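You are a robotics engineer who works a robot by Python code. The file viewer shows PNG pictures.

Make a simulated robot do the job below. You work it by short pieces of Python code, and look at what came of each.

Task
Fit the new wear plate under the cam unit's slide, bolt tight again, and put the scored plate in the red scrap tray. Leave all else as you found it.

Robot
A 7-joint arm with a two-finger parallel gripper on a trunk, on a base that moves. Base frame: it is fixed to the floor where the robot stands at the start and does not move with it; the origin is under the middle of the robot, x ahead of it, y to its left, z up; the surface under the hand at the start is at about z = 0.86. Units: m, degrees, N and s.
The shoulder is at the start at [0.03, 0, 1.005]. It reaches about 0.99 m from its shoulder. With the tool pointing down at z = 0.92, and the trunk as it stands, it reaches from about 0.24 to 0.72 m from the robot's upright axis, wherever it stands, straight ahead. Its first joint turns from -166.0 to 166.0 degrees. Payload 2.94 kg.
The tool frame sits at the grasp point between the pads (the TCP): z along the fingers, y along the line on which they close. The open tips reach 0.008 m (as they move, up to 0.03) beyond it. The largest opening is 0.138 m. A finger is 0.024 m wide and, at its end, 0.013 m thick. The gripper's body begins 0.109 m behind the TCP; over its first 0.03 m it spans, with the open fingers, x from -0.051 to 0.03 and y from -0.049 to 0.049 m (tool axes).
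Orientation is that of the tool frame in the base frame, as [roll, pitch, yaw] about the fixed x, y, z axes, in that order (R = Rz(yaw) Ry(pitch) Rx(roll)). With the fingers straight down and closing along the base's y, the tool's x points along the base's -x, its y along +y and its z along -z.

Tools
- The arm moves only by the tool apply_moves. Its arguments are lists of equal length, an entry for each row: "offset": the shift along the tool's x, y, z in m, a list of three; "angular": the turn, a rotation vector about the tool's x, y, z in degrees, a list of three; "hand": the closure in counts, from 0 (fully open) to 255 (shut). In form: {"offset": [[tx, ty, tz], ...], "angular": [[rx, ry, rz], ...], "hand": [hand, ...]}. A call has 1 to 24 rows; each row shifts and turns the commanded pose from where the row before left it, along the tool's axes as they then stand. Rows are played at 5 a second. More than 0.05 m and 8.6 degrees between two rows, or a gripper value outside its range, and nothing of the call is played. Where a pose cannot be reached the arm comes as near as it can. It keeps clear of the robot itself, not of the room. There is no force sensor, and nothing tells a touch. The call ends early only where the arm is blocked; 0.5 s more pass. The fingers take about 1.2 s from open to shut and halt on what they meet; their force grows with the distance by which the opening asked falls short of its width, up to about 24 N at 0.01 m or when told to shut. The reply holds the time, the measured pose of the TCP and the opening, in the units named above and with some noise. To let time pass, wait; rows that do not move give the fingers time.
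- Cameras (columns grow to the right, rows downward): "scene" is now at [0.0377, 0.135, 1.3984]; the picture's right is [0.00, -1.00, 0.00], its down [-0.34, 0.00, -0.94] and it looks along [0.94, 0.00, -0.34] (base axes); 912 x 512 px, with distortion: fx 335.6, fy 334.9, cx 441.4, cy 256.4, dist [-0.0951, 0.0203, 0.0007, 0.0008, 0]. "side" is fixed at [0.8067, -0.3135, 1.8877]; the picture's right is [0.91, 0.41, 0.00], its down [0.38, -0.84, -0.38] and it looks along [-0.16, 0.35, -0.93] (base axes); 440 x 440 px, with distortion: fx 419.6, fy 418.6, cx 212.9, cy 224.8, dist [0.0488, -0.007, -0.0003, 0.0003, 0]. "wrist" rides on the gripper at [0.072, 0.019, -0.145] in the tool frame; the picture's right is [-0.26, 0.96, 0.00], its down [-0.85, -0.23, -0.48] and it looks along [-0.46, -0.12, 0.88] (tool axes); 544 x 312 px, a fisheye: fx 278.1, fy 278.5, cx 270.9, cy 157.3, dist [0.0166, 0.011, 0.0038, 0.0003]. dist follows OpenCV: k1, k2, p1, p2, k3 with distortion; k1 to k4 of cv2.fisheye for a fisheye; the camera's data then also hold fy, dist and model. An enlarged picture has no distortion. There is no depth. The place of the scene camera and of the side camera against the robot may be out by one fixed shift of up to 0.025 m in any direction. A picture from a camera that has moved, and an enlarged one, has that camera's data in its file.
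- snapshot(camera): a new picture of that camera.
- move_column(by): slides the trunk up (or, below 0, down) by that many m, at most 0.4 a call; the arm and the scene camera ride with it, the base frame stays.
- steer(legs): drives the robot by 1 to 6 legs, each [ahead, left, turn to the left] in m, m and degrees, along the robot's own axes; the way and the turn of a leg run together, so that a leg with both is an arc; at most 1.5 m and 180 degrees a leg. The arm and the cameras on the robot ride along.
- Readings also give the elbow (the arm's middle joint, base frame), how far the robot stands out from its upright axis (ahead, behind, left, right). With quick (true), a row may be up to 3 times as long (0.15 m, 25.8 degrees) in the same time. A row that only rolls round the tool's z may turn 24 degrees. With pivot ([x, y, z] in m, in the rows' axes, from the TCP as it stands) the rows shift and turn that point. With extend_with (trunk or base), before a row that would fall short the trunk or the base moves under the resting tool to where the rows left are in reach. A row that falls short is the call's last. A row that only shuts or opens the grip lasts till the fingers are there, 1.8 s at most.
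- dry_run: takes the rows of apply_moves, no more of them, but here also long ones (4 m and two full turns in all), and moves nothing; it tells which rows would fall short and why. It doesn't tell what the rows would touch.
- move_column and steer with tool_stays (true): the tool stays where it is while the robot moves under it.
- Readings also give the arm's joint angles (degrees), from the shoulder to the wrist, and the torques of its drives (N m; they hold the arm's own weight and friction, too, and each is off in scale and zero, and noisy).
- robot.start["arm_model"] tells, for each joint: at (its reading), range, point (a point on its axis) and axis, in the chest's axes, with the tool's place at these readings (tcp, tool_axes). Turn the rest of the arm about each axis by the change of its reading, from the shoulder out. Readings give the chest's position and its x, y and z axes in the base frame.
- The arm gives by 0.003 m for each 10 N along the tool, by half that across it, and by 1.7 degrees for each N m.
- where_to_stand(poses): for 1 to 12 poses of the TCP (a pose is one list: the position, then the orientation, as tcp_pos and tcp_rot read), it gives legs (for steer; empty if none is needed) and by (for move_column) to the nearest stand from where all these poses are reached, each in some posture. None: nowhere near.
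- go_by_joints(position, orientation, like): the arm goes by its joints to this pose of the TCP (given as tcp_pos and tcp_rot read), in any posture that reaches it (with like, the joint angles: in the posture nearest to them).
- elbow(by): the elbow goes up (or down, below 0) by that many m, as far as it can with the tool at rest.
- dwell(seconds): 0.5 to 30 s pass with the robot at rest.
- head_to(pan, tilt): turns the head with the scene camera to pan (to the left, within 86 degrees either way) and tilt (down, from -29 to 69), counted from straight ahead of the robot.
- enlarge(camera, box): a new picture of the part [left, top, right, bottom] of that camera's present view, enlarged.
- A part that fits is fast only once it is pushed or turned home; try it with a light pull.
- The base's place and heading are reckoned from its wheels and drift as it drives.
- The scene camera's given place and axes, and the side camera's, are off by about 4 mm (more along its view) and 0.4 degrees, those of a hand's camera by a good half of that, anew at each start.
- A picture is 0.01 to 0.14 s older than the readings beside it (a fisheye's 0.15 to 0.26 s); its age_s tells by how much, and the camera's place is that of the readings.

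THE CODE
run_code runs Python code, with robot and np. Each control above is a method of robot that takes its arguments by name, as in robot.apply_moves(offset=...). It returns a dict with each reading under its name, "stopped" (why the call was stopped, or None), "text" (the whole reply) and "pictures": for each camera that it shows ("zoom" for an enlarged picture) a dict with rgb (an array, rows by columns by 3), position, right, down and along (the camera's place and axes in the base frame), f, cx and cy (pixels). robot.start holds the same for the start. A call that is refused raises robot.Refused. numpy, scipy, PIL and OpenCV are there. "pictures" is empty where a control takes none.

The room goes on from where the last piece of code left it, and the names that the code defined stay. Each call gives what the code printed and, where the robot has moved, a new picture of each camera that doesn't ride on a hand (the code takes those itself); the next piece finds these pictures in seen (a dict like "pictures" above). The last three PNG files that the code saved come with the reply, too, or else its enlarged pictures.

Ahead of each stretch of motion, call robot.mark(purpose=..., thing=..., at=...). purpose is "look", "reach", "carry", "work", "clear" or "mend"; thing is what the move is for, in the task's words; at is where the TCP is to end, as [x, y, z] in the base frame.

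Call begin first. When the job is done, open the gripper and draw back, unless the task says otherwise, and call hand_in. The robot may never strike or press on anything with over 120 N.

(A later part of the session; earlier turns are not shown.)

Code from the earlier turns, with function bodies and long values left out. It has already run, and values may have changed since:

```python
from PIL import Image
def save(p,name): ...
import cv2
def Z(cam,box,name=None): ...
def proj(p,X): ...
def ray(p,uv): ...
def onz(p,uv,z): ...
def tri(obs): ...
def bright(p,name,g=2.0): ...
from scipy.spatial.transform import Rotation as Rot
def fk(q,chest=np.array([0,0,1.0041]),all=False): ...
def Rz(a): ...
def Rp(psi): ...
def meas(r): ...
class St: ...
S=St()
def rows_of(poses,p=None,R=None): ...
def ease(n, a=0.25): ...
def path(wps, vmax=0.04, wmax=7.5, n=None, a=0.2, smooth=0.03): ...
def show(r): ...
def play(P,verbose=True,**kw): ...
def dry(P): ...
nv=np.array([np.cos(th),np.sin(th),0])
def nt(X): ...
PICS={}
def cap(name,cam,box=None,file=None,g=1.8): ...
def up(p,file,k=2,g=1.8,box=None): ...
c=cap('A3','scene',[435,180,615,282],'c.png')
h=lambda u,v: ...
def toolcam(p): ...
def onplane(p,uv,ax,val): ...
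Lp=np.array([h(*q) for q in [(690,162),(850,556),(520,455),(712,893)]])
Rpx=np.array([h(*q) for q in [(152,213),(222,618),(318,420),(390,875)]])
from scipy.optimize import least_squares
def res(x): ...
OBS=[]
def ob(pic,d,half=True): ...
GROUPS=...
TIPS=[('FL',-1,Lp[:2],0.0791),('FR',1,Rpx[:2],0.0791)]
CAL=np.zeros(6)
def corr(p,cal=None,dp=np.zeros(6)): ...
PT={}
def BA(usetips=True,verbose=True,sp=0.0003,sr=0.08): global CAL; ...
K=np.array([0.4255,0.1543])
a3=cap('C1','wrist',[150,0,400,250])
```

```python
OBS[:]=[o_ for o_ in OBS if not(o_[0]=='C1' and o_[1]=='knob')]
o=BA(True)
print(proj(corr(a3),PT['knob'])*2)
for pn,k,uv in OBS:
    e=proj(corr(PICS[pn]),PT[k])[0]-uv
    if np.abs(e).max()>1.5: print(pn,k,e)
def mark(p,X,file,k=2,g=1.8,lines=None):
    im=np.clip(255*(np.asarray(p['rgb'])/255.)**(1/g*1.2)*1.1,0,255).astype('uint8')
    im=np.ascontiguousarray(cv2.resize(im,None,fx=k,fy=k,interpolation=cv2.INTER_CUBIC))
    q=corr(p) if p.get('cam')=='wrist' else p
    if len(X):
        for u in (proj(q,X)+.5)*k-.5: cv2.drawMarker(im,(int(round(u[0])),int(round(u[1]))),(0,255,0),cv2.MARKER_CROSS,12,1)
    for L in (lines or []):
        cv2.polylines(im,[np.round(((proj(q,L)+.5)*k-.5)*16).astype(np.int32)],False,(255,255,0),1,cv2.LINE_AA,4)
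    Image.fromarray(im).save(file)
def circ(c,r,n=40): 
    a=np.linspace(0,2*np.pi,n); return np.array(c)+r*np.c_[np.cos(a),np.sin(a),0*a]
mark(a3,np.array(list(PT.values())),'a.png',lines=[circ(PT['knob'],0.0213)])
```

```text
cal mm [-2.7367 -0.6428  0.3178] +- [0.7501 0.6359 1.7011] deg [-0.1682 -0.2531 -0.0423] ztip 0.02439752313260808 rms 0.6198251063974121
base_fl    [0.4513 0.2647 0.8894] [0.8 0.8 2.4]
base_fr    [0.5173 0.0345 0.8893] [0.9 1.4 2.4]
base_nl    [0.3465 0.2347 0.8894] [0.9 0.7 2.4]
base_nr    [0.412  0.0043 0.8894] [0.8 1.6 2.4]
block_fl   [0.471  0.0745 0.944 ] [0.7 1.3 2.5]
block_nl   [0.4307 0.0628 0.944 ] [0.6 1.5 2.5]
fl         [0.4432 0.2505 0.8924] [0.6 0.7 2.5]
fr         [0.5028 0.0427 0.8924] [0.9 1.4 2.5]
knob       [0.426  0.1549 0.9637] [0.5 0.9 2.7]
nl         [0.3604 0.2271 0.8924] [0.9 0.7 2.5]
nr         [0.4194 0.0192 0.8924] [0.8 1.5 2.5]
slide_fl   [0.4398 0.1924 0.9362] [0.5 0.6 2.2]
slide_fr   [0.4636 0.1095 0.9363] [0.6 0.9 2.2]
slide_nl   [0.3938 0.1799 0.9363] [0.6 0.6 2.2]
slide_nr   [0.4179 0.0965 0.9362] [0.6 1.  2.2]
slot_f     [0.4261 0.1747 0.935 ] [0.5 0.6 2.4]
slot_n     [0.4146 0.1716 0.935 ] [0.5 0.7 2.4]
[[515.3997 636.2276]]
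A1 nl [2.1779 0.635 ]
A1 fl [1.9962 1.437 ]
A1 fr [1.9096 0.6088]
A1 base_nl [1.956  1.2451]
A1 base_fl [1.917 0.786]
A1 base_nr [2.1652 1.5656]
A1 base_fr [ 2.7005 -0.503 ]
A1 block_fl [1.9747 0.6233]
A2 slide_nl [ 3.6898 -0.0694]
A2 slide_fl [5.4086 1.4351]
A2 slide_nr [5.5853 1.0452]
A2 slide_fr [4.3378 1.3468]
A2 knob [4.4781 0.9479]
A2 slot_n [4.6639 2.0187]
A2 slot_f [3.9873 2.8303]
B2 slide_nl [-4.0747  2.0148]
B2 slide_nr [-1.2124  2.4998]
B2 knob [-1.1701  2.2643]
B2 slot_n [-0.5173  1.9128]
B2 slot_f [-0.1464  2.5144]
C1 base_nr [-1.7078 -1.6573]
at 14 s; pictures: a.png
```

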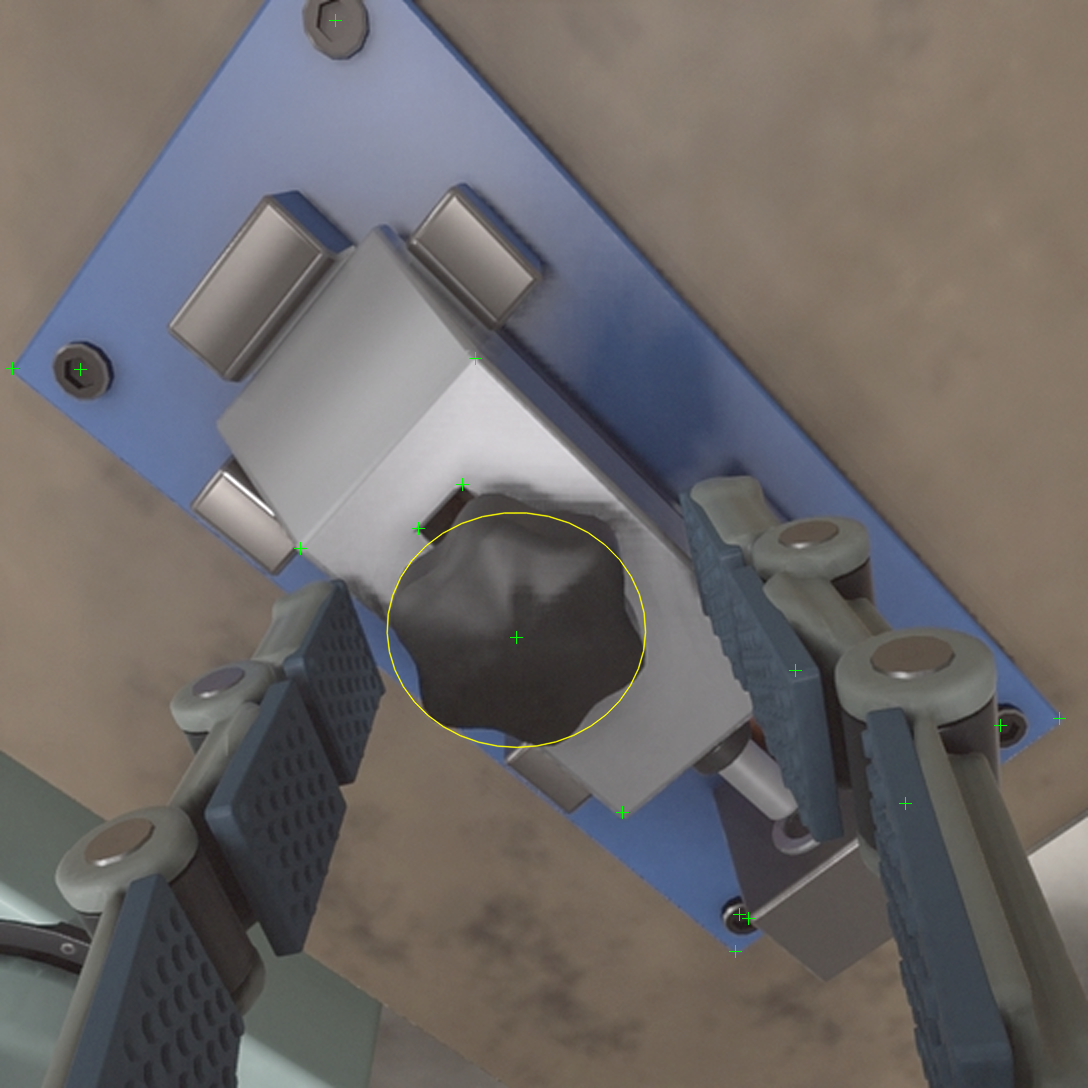

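```python
def grip(hh,verbose=True): return play([(S.p.copy(),S.psi,hh)],verbose)
def roll(d,wmax=20,a=0.2,hand=None,verbose=True):
    n=max(2,int(np.ceil(abs(d)/wmax/(1-a)))); e=ease(n,a)
    return play([(S.p.copy(),S.psi+d*x,S.h if hand is None else hand) for x in e],verbose)
robot.mark(purpose="work",thing="unscrew the bolt",at=[0.426,0.1545,0.970])
r=grip(255)
d0=cap('D0','wrist',[150,0,400,250]); up(d0,'a.png')
r=roll(300,wmax=18,a=0.25)
d1=cap('E1','wrist',[130,0,410,280]); up(d1,'b.png')
c4=cap('E3','scene',[455,150,585,262],'c.png')
```

```text
t 14.8 tcp [0.4238 0.1535 0.9689] err mm [-1.4 -1.3 -1.1] rot err [-0.04  0.22 -0.1 ] w 0.0427 stopped None
   q [102.4, 27.3, 123.7, 127.9, -23.8, 70.1, 154.1] tau [-0.41, -0.85, 2.91, -8.94, -0.24, -0.7, -0.08] chest [0.1265, 0.0456, 1.0055]
t 19.6 tcp [0.4242 0.155  0.972 ] err mm [-1.   0.2  2. ] rot err [-0.03  0.1  -0.  ] w 0.0427 stopped None
   q [70.6, 63.3, 123.0, 127.7, -48.6, 96.2, -111.6] tau [1.23, -8.94, 4.89, -5.26, -1.36, 0.19, 0.01] chest [0.1263, 0.0457, 1.005]
at 20 s; pictures: scene, side, a.png, b.png, c.png
```

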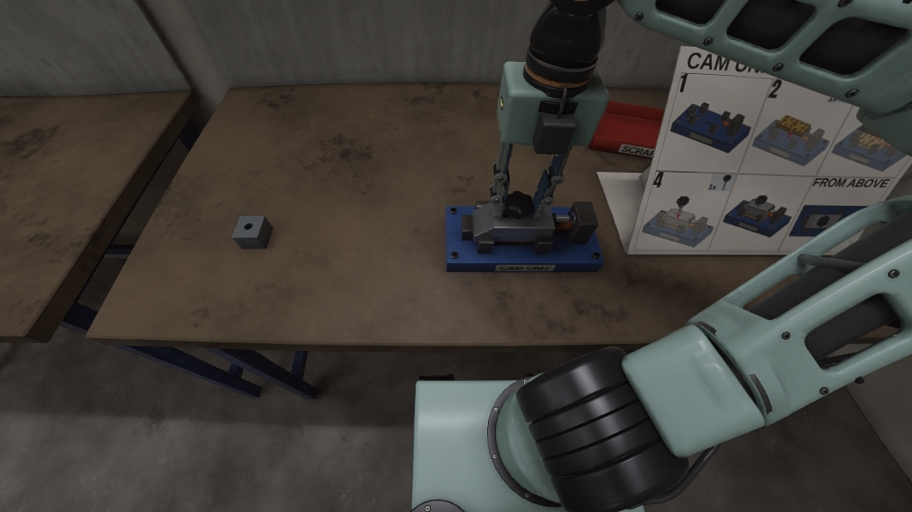

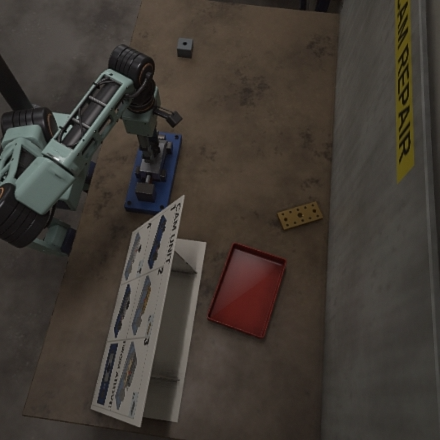

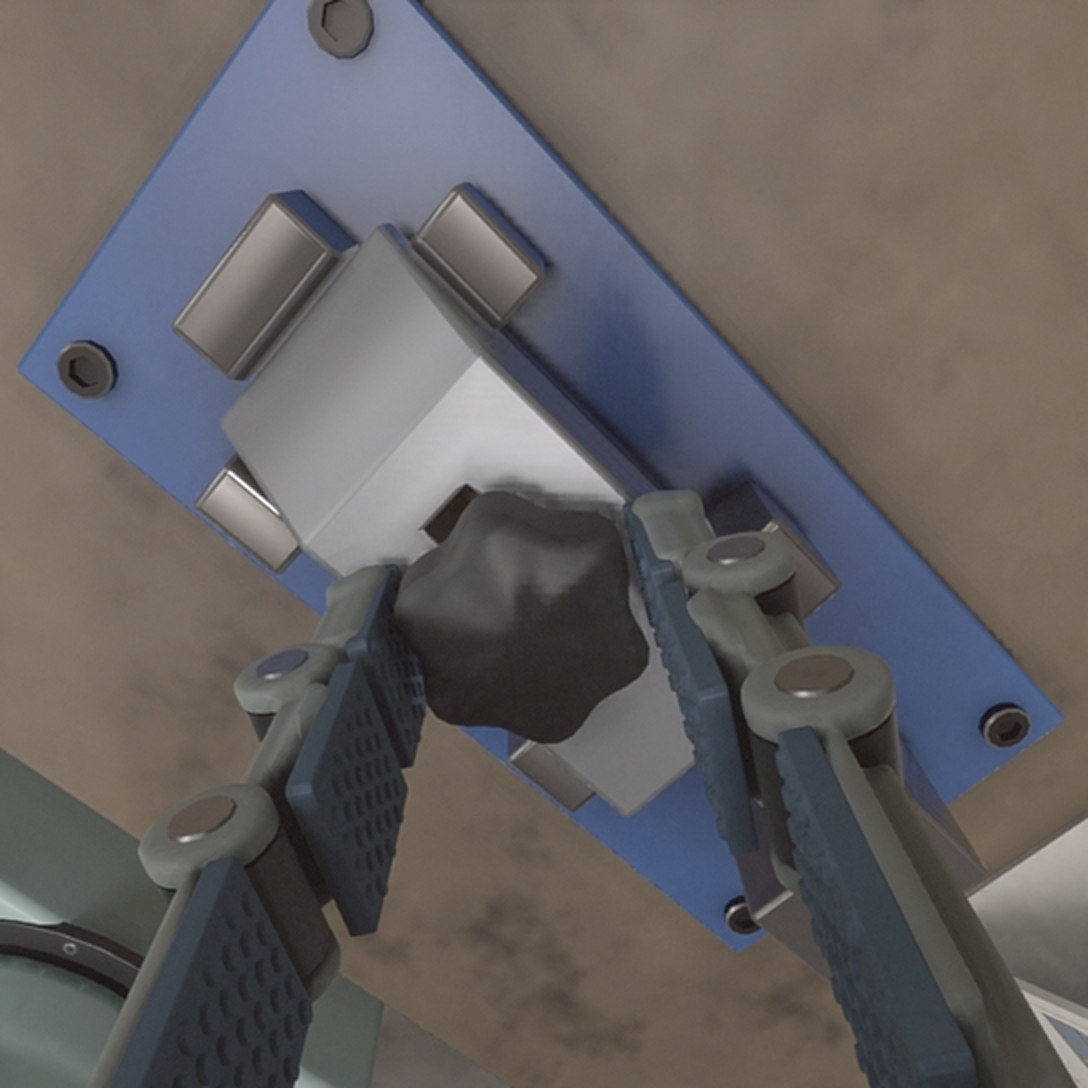

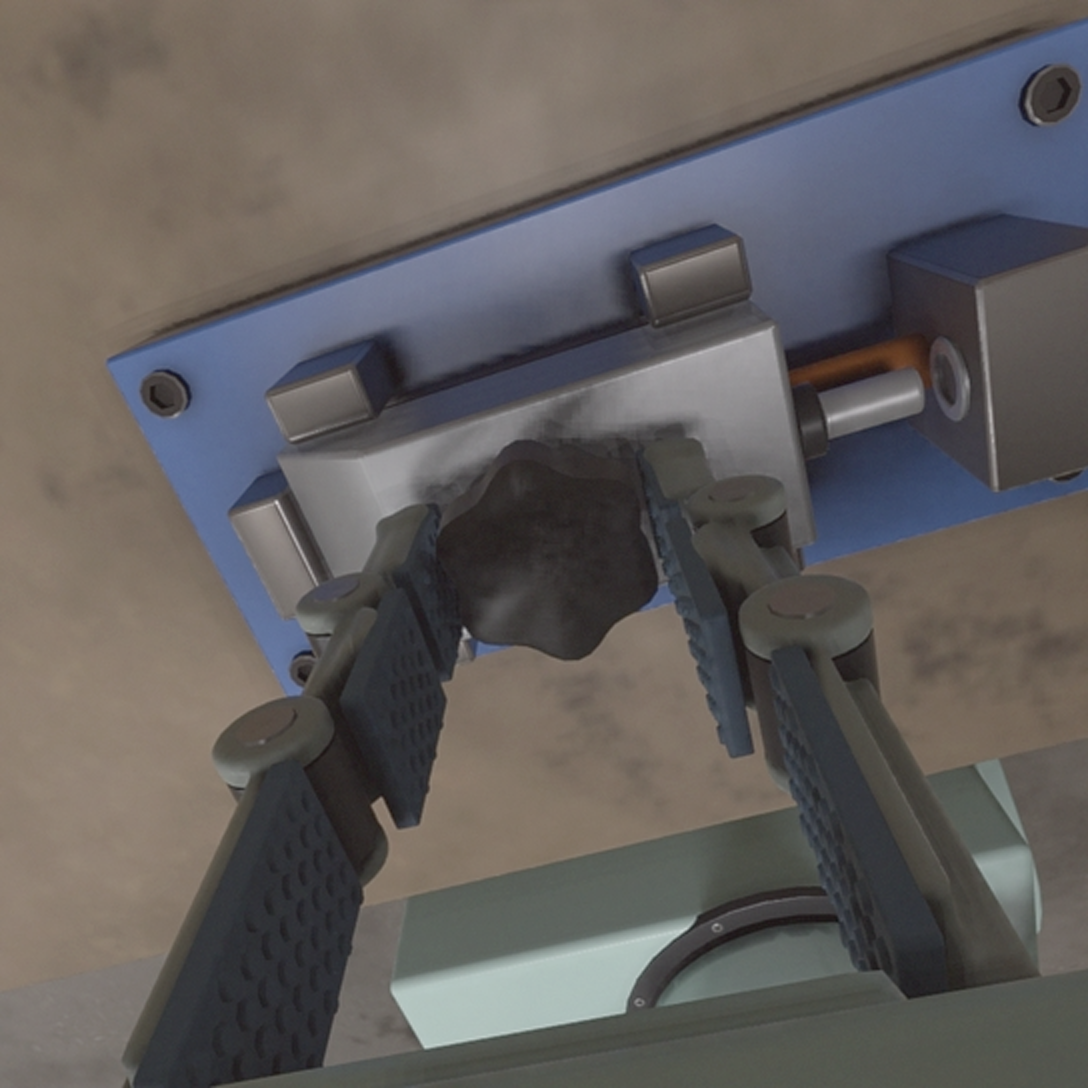

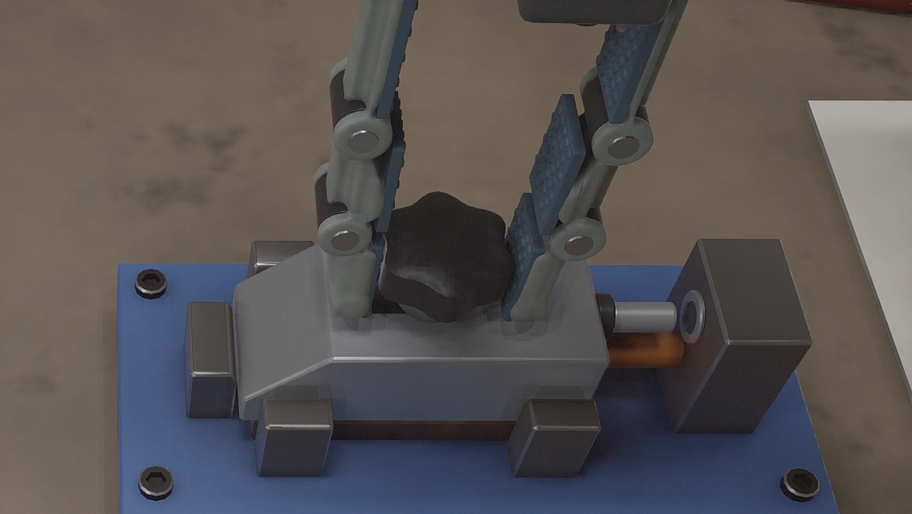

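```python
print(S.last['elbow'])
ob('D0',{'nl':(86,369),'fl':(340,23),'fr':(1005,724),'base_nl':(19,370),'base_nr':(740,951),'base_fr':(1065,716),'slide_fl':(480,358),'slide_nl':(302,546),'slide_nr':(627,812),'slot_n':(424,528),'slot_f':(469,485)})
ob('E1',{'fl':(164,393),'fr':(1050,95),'base_fl':(107,360),'slide_fr':(774,323),'block_fl':(980,285),'block_nl':(997,489)})
o=BA(True,sp=0.0006)
# knob outline in the scene pictures
def knobfit(p,uv,name):
    X=onz(p,uv,0.965).mean(0); print(name,X); return X
k0=knobfit(c,[(405,66),(477,91),(487,146),(420,175),(347,148),(347,93)],'before')
k1=knobfit(c4,[(437,192),(503,216),(513,266),(452,294),(383,270),(385,217)],'after')
print((k1-k0)@nv, 'rise',((k1-k0)@nv)*(1.329-0.965)/((k0-c['position'])@nv))
```

```text
[0.3625, -0.1847, 1.1849]
cal mm [-2.8994 -0.4802 -0.0478] +- [0.7101 0.6078 1.6973] deg [-0.1478 -0.0339 -0.03  ] ztip 0.025137344471487376 rms 0.9789733338188626
base_fl    [0.45   0.2653 0.8903] [0.7 0.8 2.4]
base_fr    [0.5173 0.0365 0.8901] [0.9 1.3 2.4]
base_nl    [0.3465 0.2352 0.8902] [0.9 0.7 2.4]
base_nr    [0.4125 0.0059 0.8902] [0.8 1.4 2.4]
block_fl   [0.4717 0.073  0.94  ] [0.6 1.  2.2]
block_nl   [0.4306 0.0604 0.9399] [0.6 1.1 2.2]
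fl         [0.4427 0.2512 0.8931] [0.6 0.7 2.4]
fr         [0.5035 0.0444 0.8929] [0.8 1.2 2.4]
knob       [0.426  0.1555 0.9642] [0.5 0.8 2.7]
nl         [0.3603 0.2277 0.893 ] [0.8 0.6 2.4]
nr         [0.4197 0.0205 0.893 ] [0.8 1.3 2.4]
slide_fl   [0.4396 0.193  0.9356] [0.5 0.5 2.2]
slide_fr   [0.4642 0.11   0.9356] [0.5 0.7 2.2]
slide_nl   [0.3934 0.1805 0.9357] [0.6 0.5 2.2]
slide_nr   [0.4179 0.0967 0.9356] [0.5 0.9 2.2]
slot_f     [0.426  0.1751 0.9348] [0.5 0.5 2.4]
slot_n     [0.4145 0.1722 0.9348] [0.5 0.5 2.4]
before [0.4302 0.1567 0.965 ]
after [0.4317 0.1563 0.965 ]
0.0013726315761303607 rise 0.0015690743001285105
at 20 s; pictures: none, as the robot has not moved
```

```python
def screw(d,dp=(0,0,0),wmax=19,a=0.25,hand=None,where='start',verbose=True):
    n=max(3,int(np.ceil(abs(d)/wmax/(1-a)))); e=ease(n,a); st=np.abs(np.diff(np.r_[0,e])*d)
    w=(st<8.4).astype(float)
    if where=='start' and not w.all(): w[n//2:]=0
    if where=='end' and not w.all(): w[:n//2]=0
    assert w.sum()>0
    w=np.cumsum(w)/w.sum()
    return play([(S.p+np.array(dp)*y,S.psi+d*x,S.h if hand is None else hand) for x,y in zip(e,w)],verbose)
r=screw(60,dp=(0,0,0.006),wmax=12); print(r['elbow'])
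f1=cap('F1','wrist',[130,0,410,280]); up(f1,'b.png')
c5=cap('F3','scene',[455,150,585,262],'c.png')
```

```text
t 21.3 tcp [0.425  0.1538 0.971 ] err mm [-0.2 -1.  -5. ] rot err [-0.33  0.3   0.1 ] w 0.0424 stopped None
   q [64.5, 71.1, 125.6, 127.6, -52.2, 104.1, -165.2] tau [-0.42, -11.49, 9.6, -8.18, -0.96, -0.3, 0.04] chest [0.1277, 0.0453, 1.004]
[0.3988, -0.18, 1.1431]
at 21 s; pictures: scene, side, b.png, c.png
```

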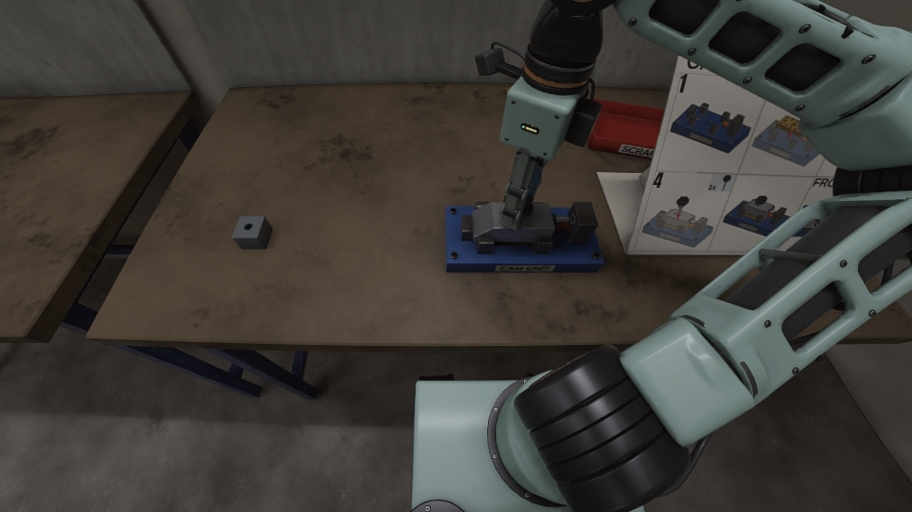

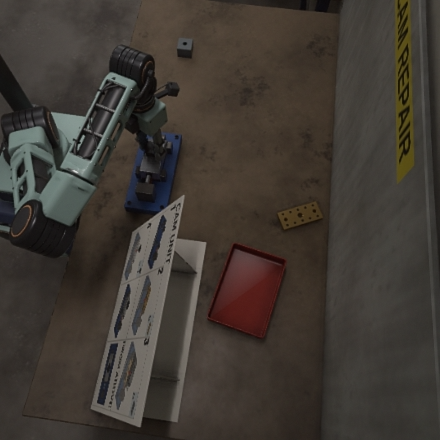

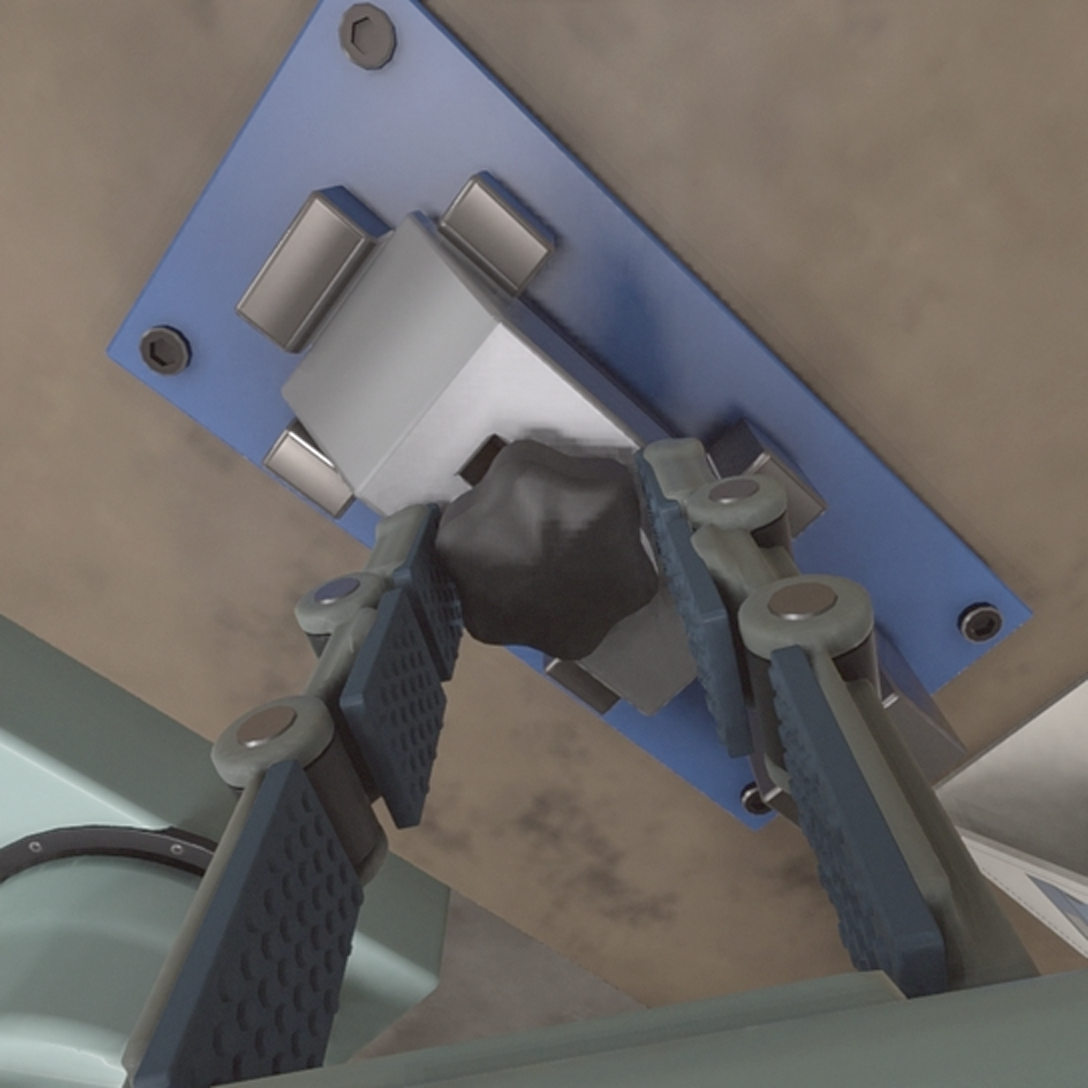

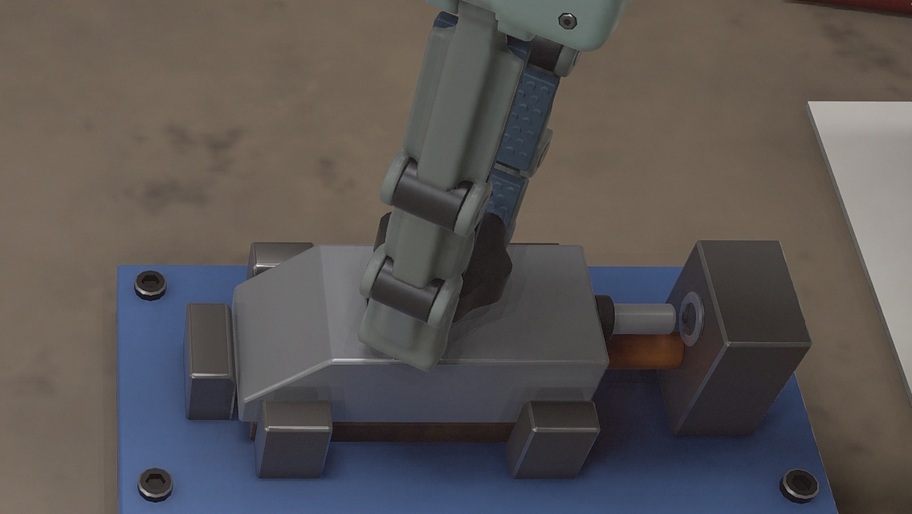

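```python
r=play([(S.p+[0,0,-0.004],S.psi,150)])
r=screw(-360,dp=(0,0,-0.0005),wmax=22,a=0.25); print(r['elbow'])
```

```text
t 22.1 tcp [0.4273 0.1551 0.9715] err mm [ 2.1  0.3 -0.5] rot err [ 0.24 -0.27  0.2 ] w 0.0572 stopped None
   q [64.8, 71.5, 125.9, 127.8, -52.5, 103.9, -165.5] tau [-0.15, -11.12, 6.55, -4.81, 0.11, -0.03, 0.11] chest [0.1276, 0.0453, 1.0041]
t 26.8 tcp [0.4249 0.1536 0.9728] err mm [-0.3 -1.2  1.3] rot err [-0.07  0.12 -0.  ] w 0.0572 stopped None
   q [117.2, 19.9, 132.4, 127.7, -15.7, 67.1, 144.1] tau [-0.31, 1.7, 2.35, -7.87, -0.01, 0.04, 0.01] chest [0.1276, 0.0453, 1.004]
[0.162, -0.0532, 1.3507]
at 27 s; pictures: scene, side
```

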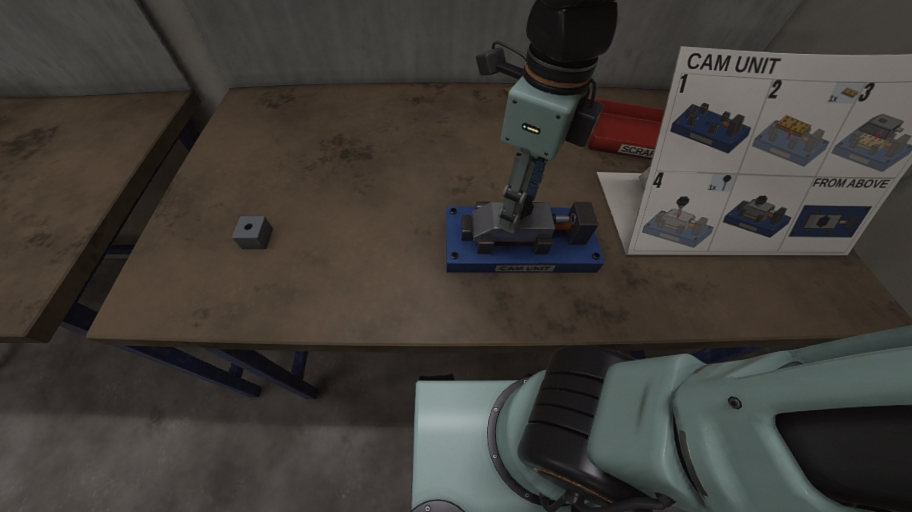

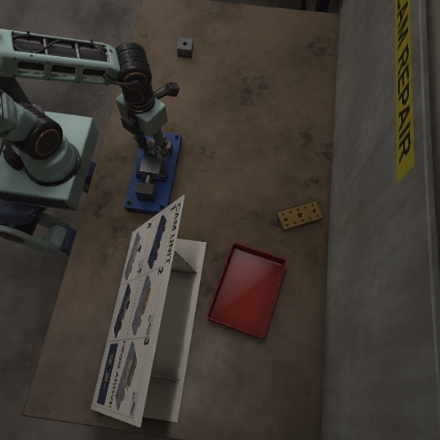

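```python
r=grip(255)
g0=cap('G1','wrist',[130,0,410,280]); up(g0,'a.png')
r=screw(360,dp=(0,0,0.0065),wmax=21,a=0.25); print(r['elbow'])
g1=cap('H1','wrist',[130,0,410,280]); up(g1,'b.png')
c6=cap('H3','scene',[455,150,585,262],'c.png')
```

```text
t 27.9 tcp [0.4248 0.1535 0.9728] err mm [-0.4 -1.3  1.3] rot err [-0.14  0.24 -0.  ] w 0.0427 stopped None
   q [117.1, 19.8, 132.3, 127.6, -15.7, 67.1, 144.0] tau [-0.57, 0.84, 1.97, -9.41, -0.06, -0.56, 0.04] chest [0.1274, 0.0453, 1.004]
t 32.8 tcp [0.4241 0.1541 0.9742] err mm [-1.1 -0.7 -3.8] rot err [-0.36  0.2   0.1 ] w 0.0427 stopped None
   q [63.3, 72.5, 126.4, 127.3, -52.5, 105.9, -164.2] tau [-0.85, -11.52, 9.64, -8.6, -1.5, -0.35, 0.02] chest [0.1275, 0.0453, 1.0037]
[0.4008, -0.1728, 1.1329]
at 33 s; pictures: scene, side, a.png, b.png, c.png
```

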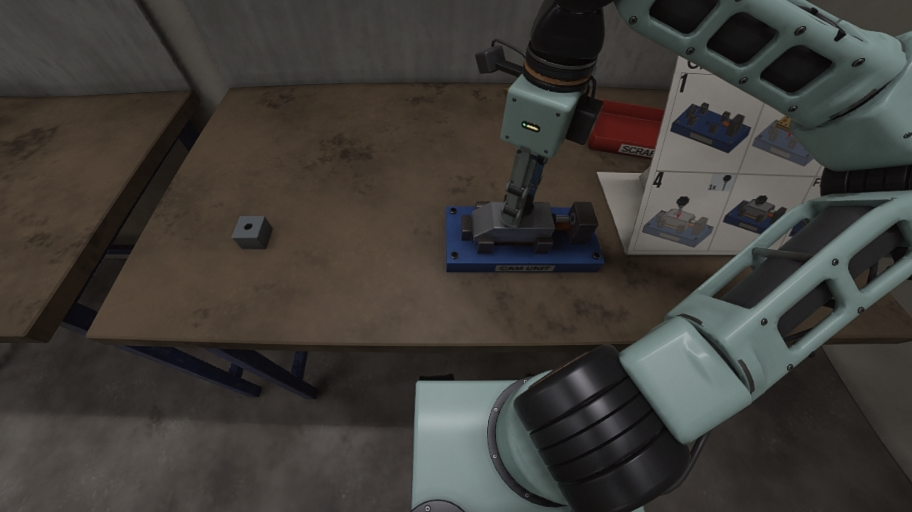

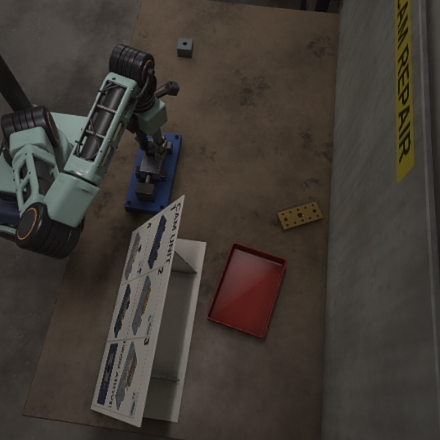

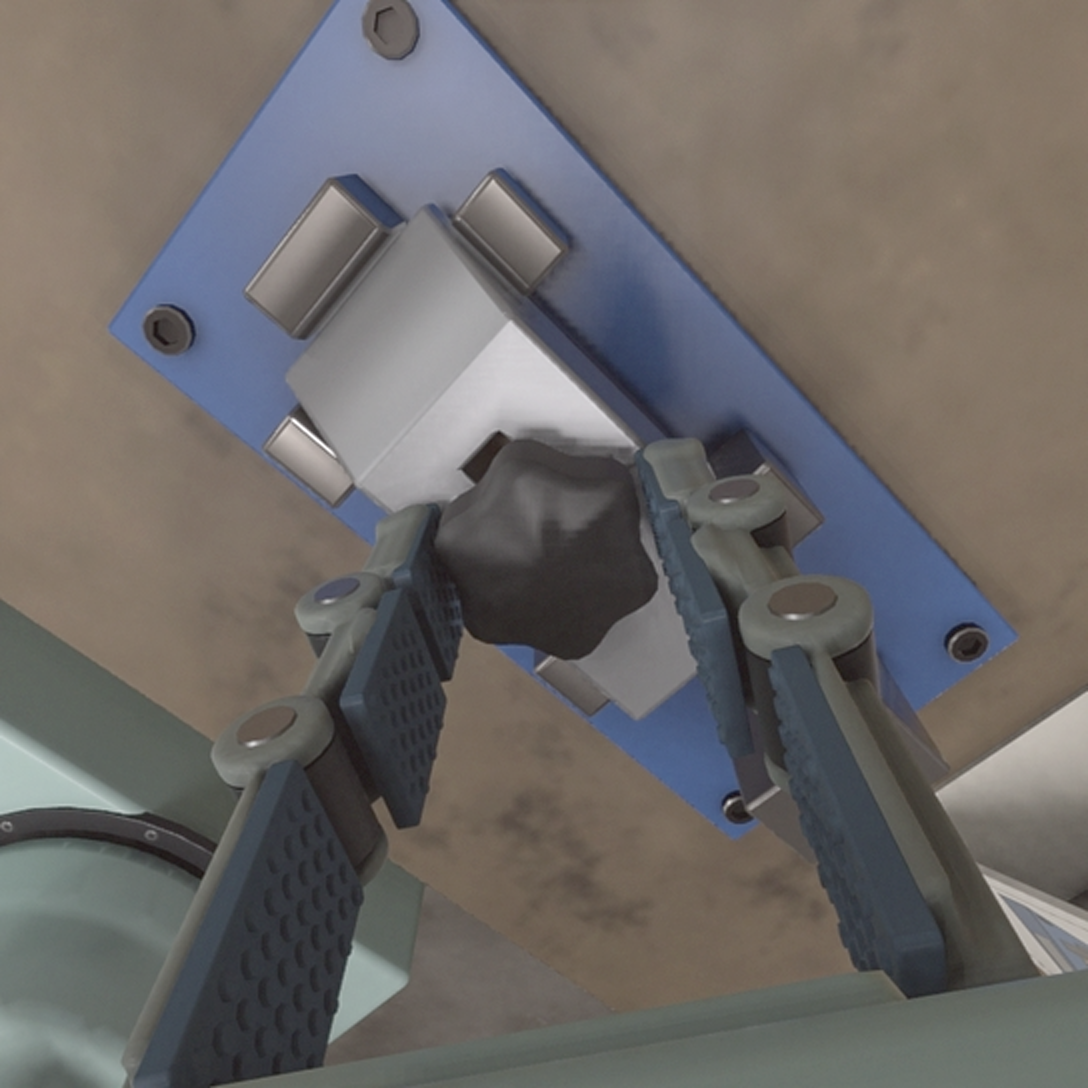

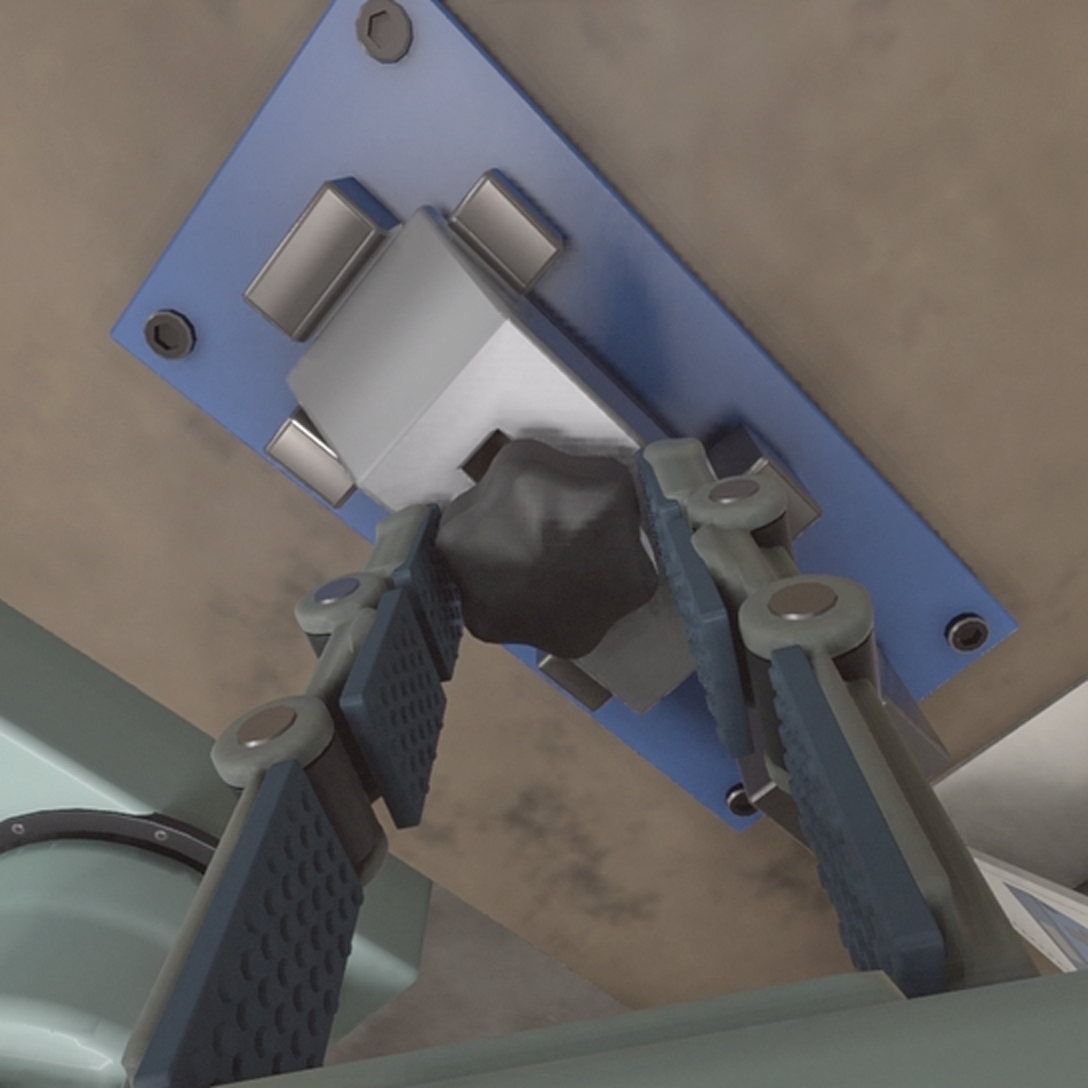

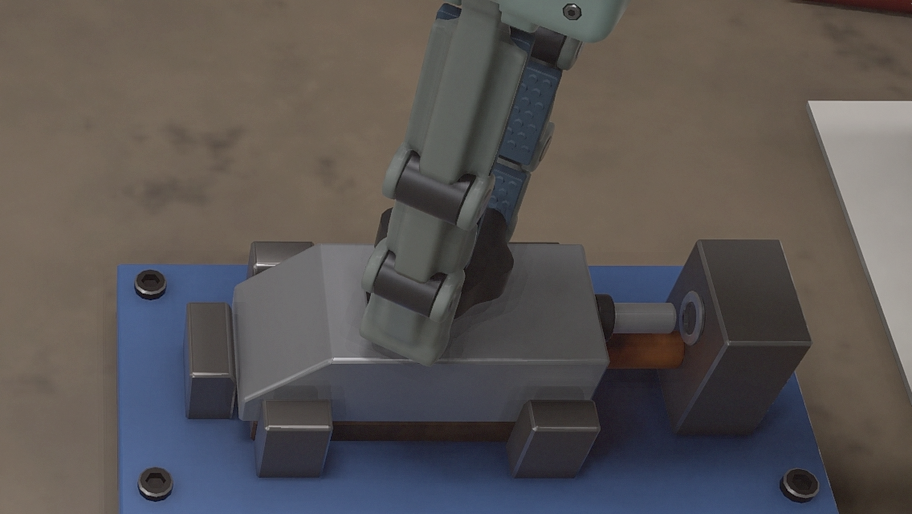

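```python
import time
time.sleep(0.5)
g2=cap('I1','wrist',[130,0,410,280])
r=play([(S.p+[0,0,-0.004],S.psi,150)],False)
r=screw(-360,dp=(0,0,-0.0005),wmax=22,a=0.25)
r=grip(255)
time.sleep(0.4); g3=cap('J1','wrist',[130,0,410,280]); up(g3,'a.png')
r=screw(360,dp=(0,0,0.0065),wmax=21,a=0.25); print(r['elbow'])
time.sleep(0.5); g4=cap('K1','wrist',[130,0,410,280]); up(g4,'b.png')
c7=cap('K3','scene',[455,150,585,262],'c.png')
```

```text
t 38.9 tcp [0.4247 0.1531 0.9719] err mm [-0.5 -1.7 -1.6] rot err [-0.07  0.12 -0.  ] w 0.0565 stopped None
   q [120.1, 19.2, 134.7, 127.5, -14.6, 67.1, 142.9] tau [-0.22, 1.22, 1.93, -8.53, 0.13, 0.02, 0.03] chest [0.1271, 0.0452, 1.0029]
t 40.1 tcp [0.4248 0.153  0.972 ] err mm [-0.4 -1.8 -1.5] rot err [-0.07  0.12  0.1 ] w 0.0424 stopped None
   q [120.1, 19.2, 134.7, 127.5, -14.6, 67.1, 142.9] tau [-0.37, 1.81, 2.16, -8.08, 0.07, 0.02, 0.03] chest [0.1271, 0.0451, 1.0029]
t 45.0 tcp [0.4252 0.1553 0.9747] err mm [ 0.   0.5 -5.3] rot err [-0.46  0.22  0.3 ] w 0.0428 stopped None
   q [64.3, 71.3, 126.0, 127.5, -52.1, 104.6, -165.3] tau [-0.34, -11.63, 10.42, -9.14, -0.6, -0.05, 0.01] chest [0.127, 0.0452, 1.0057]
[0.3967, -0.1803, 1.1405]
at 45 s; pictures: scene, side, a.png, b.png, c.png
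```

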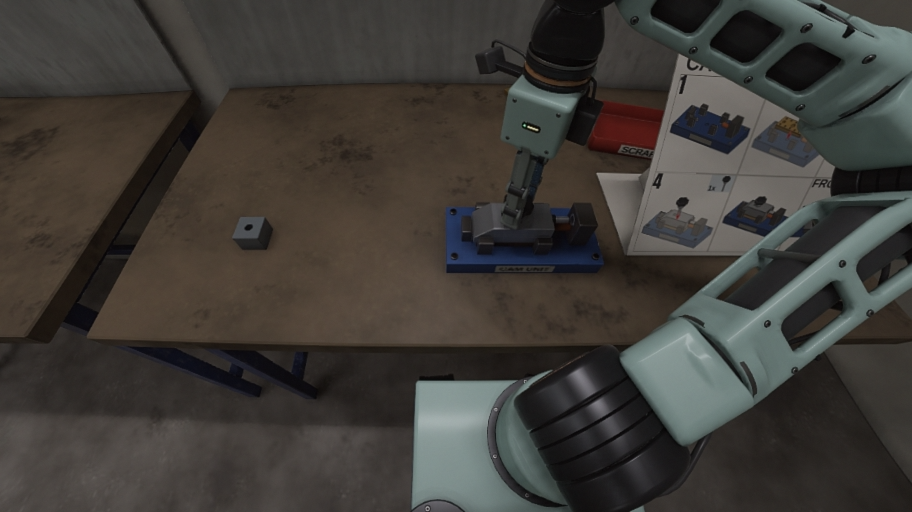

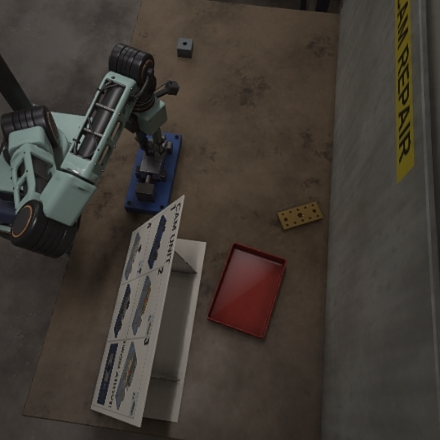

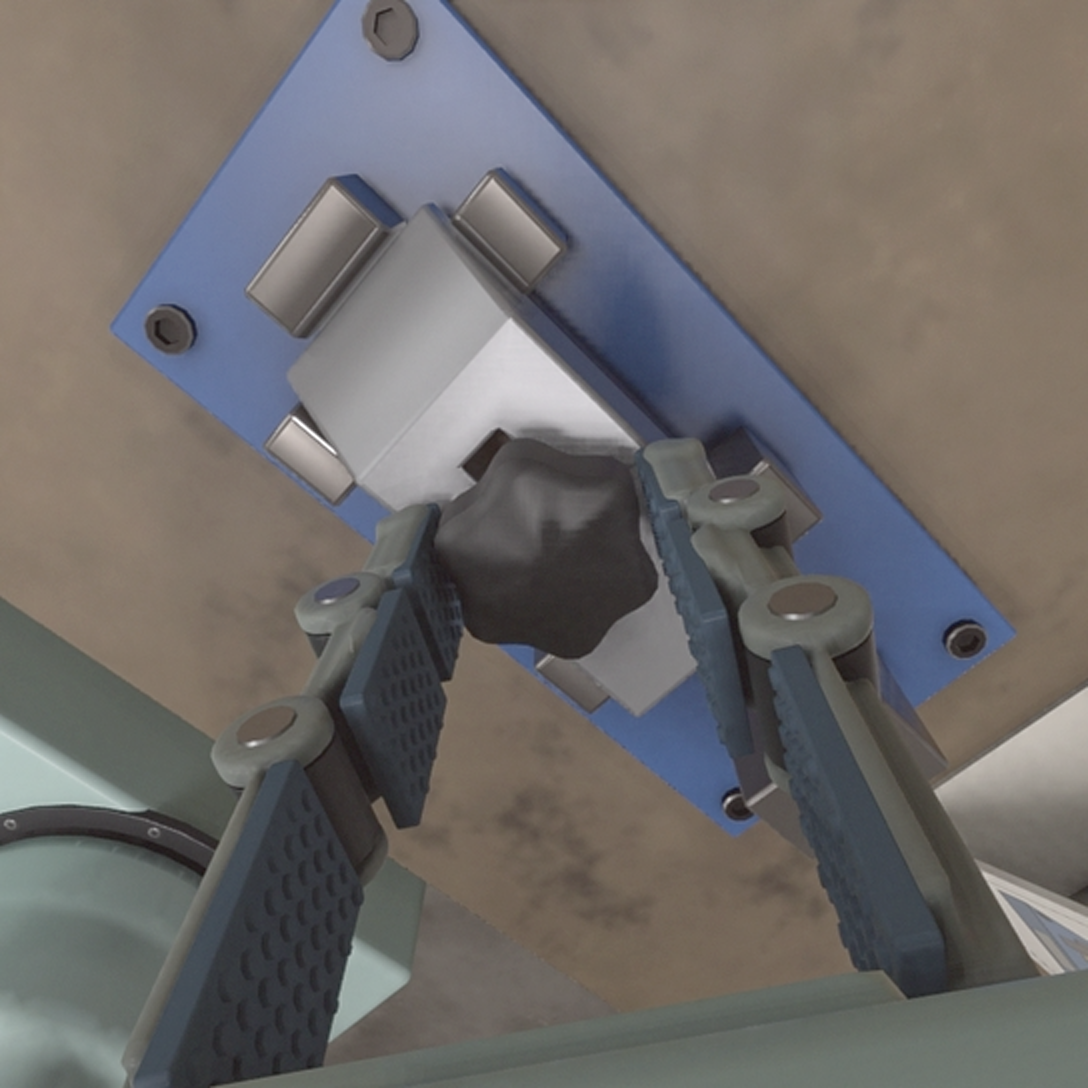

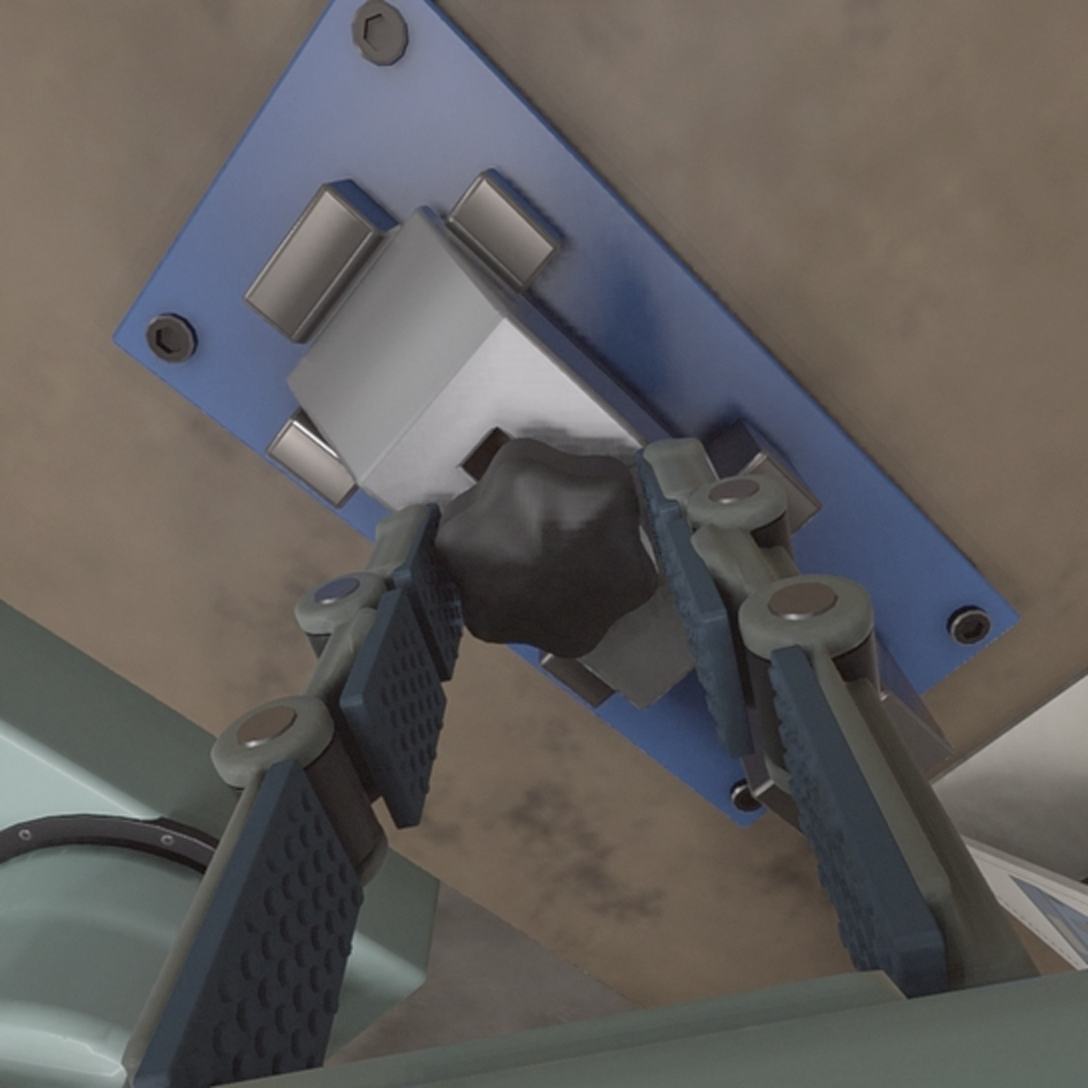

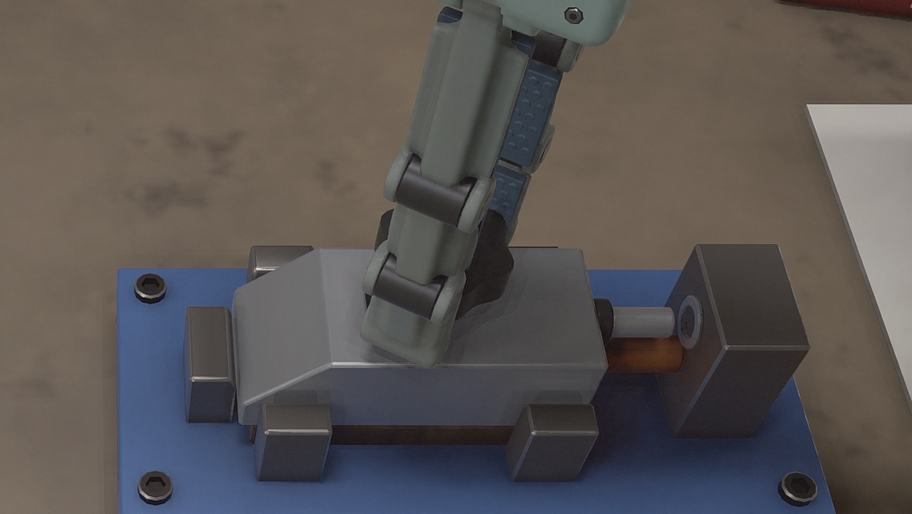

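```python
def gray(p): 
    g=cv2.cvtColor(np.asarray(p['rgb']).astype('uint8'),cv2.COLOR_RGB2GRAY); return np.clip(255*(g/255.)**0.67*1.1,0,255).astype('uint8')
ref=PICS['G1']; g_ref=gray(ref)
names=['nl','fl','fr','base_nl','base_nr','base_fr','slide_fl','slide_nl','slide_nr']
uv0=np.array([h(*q) for q in [(168,329),(389,26),(966,642),(107,327),(736,841),(1019,635),(512,320),(358,483),(639,717)]],np.float32)
kn0=np.array([h(*q) for q in [(572,660),(658,585),(520,440),(470,635)]],np.float32)
def pnp(p,uv,X):
    def f(x): return (proj(corr(p,None,x),X)-uv).ravel()
    o=least_squares(f,np.zeros(6),x_scale=0.001); return o.x,np.abs(o.fun).max()
for n in ['F1','G1','H1','I1','J1','K1']:
    p=PICS[n]; uv,st,_=cv2.calcOpticalFlowPyrLK(g_ref,gray(p),uv0,None,winSize=(15,15),maxLevel=2)
    kn,st,_=cv2.calcOpticalFlowPyrLK(g_ref,gray(p),kn0,None,winSize=(11,11),maxLevel=0)
    x,e=pnp(p,uv,np.array([PT[k] for k in names]))
    q=corr(p,None,x); Rn=Rot.from_rotvec(x[3:]).as_matrix()
    tcp=q['position']+Rn@(p['tp']-corr(p)['position'])
    print(n,'read',p['tp'],'by picture',tcp,'rot',np.degrees(x[3:]).round(2),'res',round(e,2),'knob px',(kn-kn0).mean(0))
```

```text
F1 read [0.425  0.1538 0.971 ] by picture [0.3886 0.1199 0.9842] rot [ 20.   -21.22  -5.02] res 131.78 knob px [12.699   7.4164]
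G1 read [0.4248 0.1535 0.9728] by picture [0.4248 0.1546 0.9716] rot [ 0.2  -0.24  0.27] res 1.23 knob px [0. 0.]
H1 read [0.4241 0.1541 0.9742] by picture [0.38   0.0707 0.9606] rot [ 44.67 -32.53   0.89] res 118.94 knob px [15.009   8.8096]
I1 read [0.4241 0.1541 0.9742] by picture [0.4098 0.1448 0.9823] rot [ 5.56 -8.74 -2.18] res 73.56 knob px [12.8923  7.3155]
J1 read [0.4248 0.153  0.972 ] by picture [0.4247 0.1533 0.9711] rot [ 0.08 -0.08  0.15] res 3.35 knob px [ 0.1634 -0.4098]
K1 read [0.4252 0.1553 0.9747] by picture [0.3833 0.0714 0.9329] rot [ 53.82 -40.53   0.81] res 112.29 knob px [21.1154 13.2571]
at 45 s; pictures: none, as the robot has not moved
```

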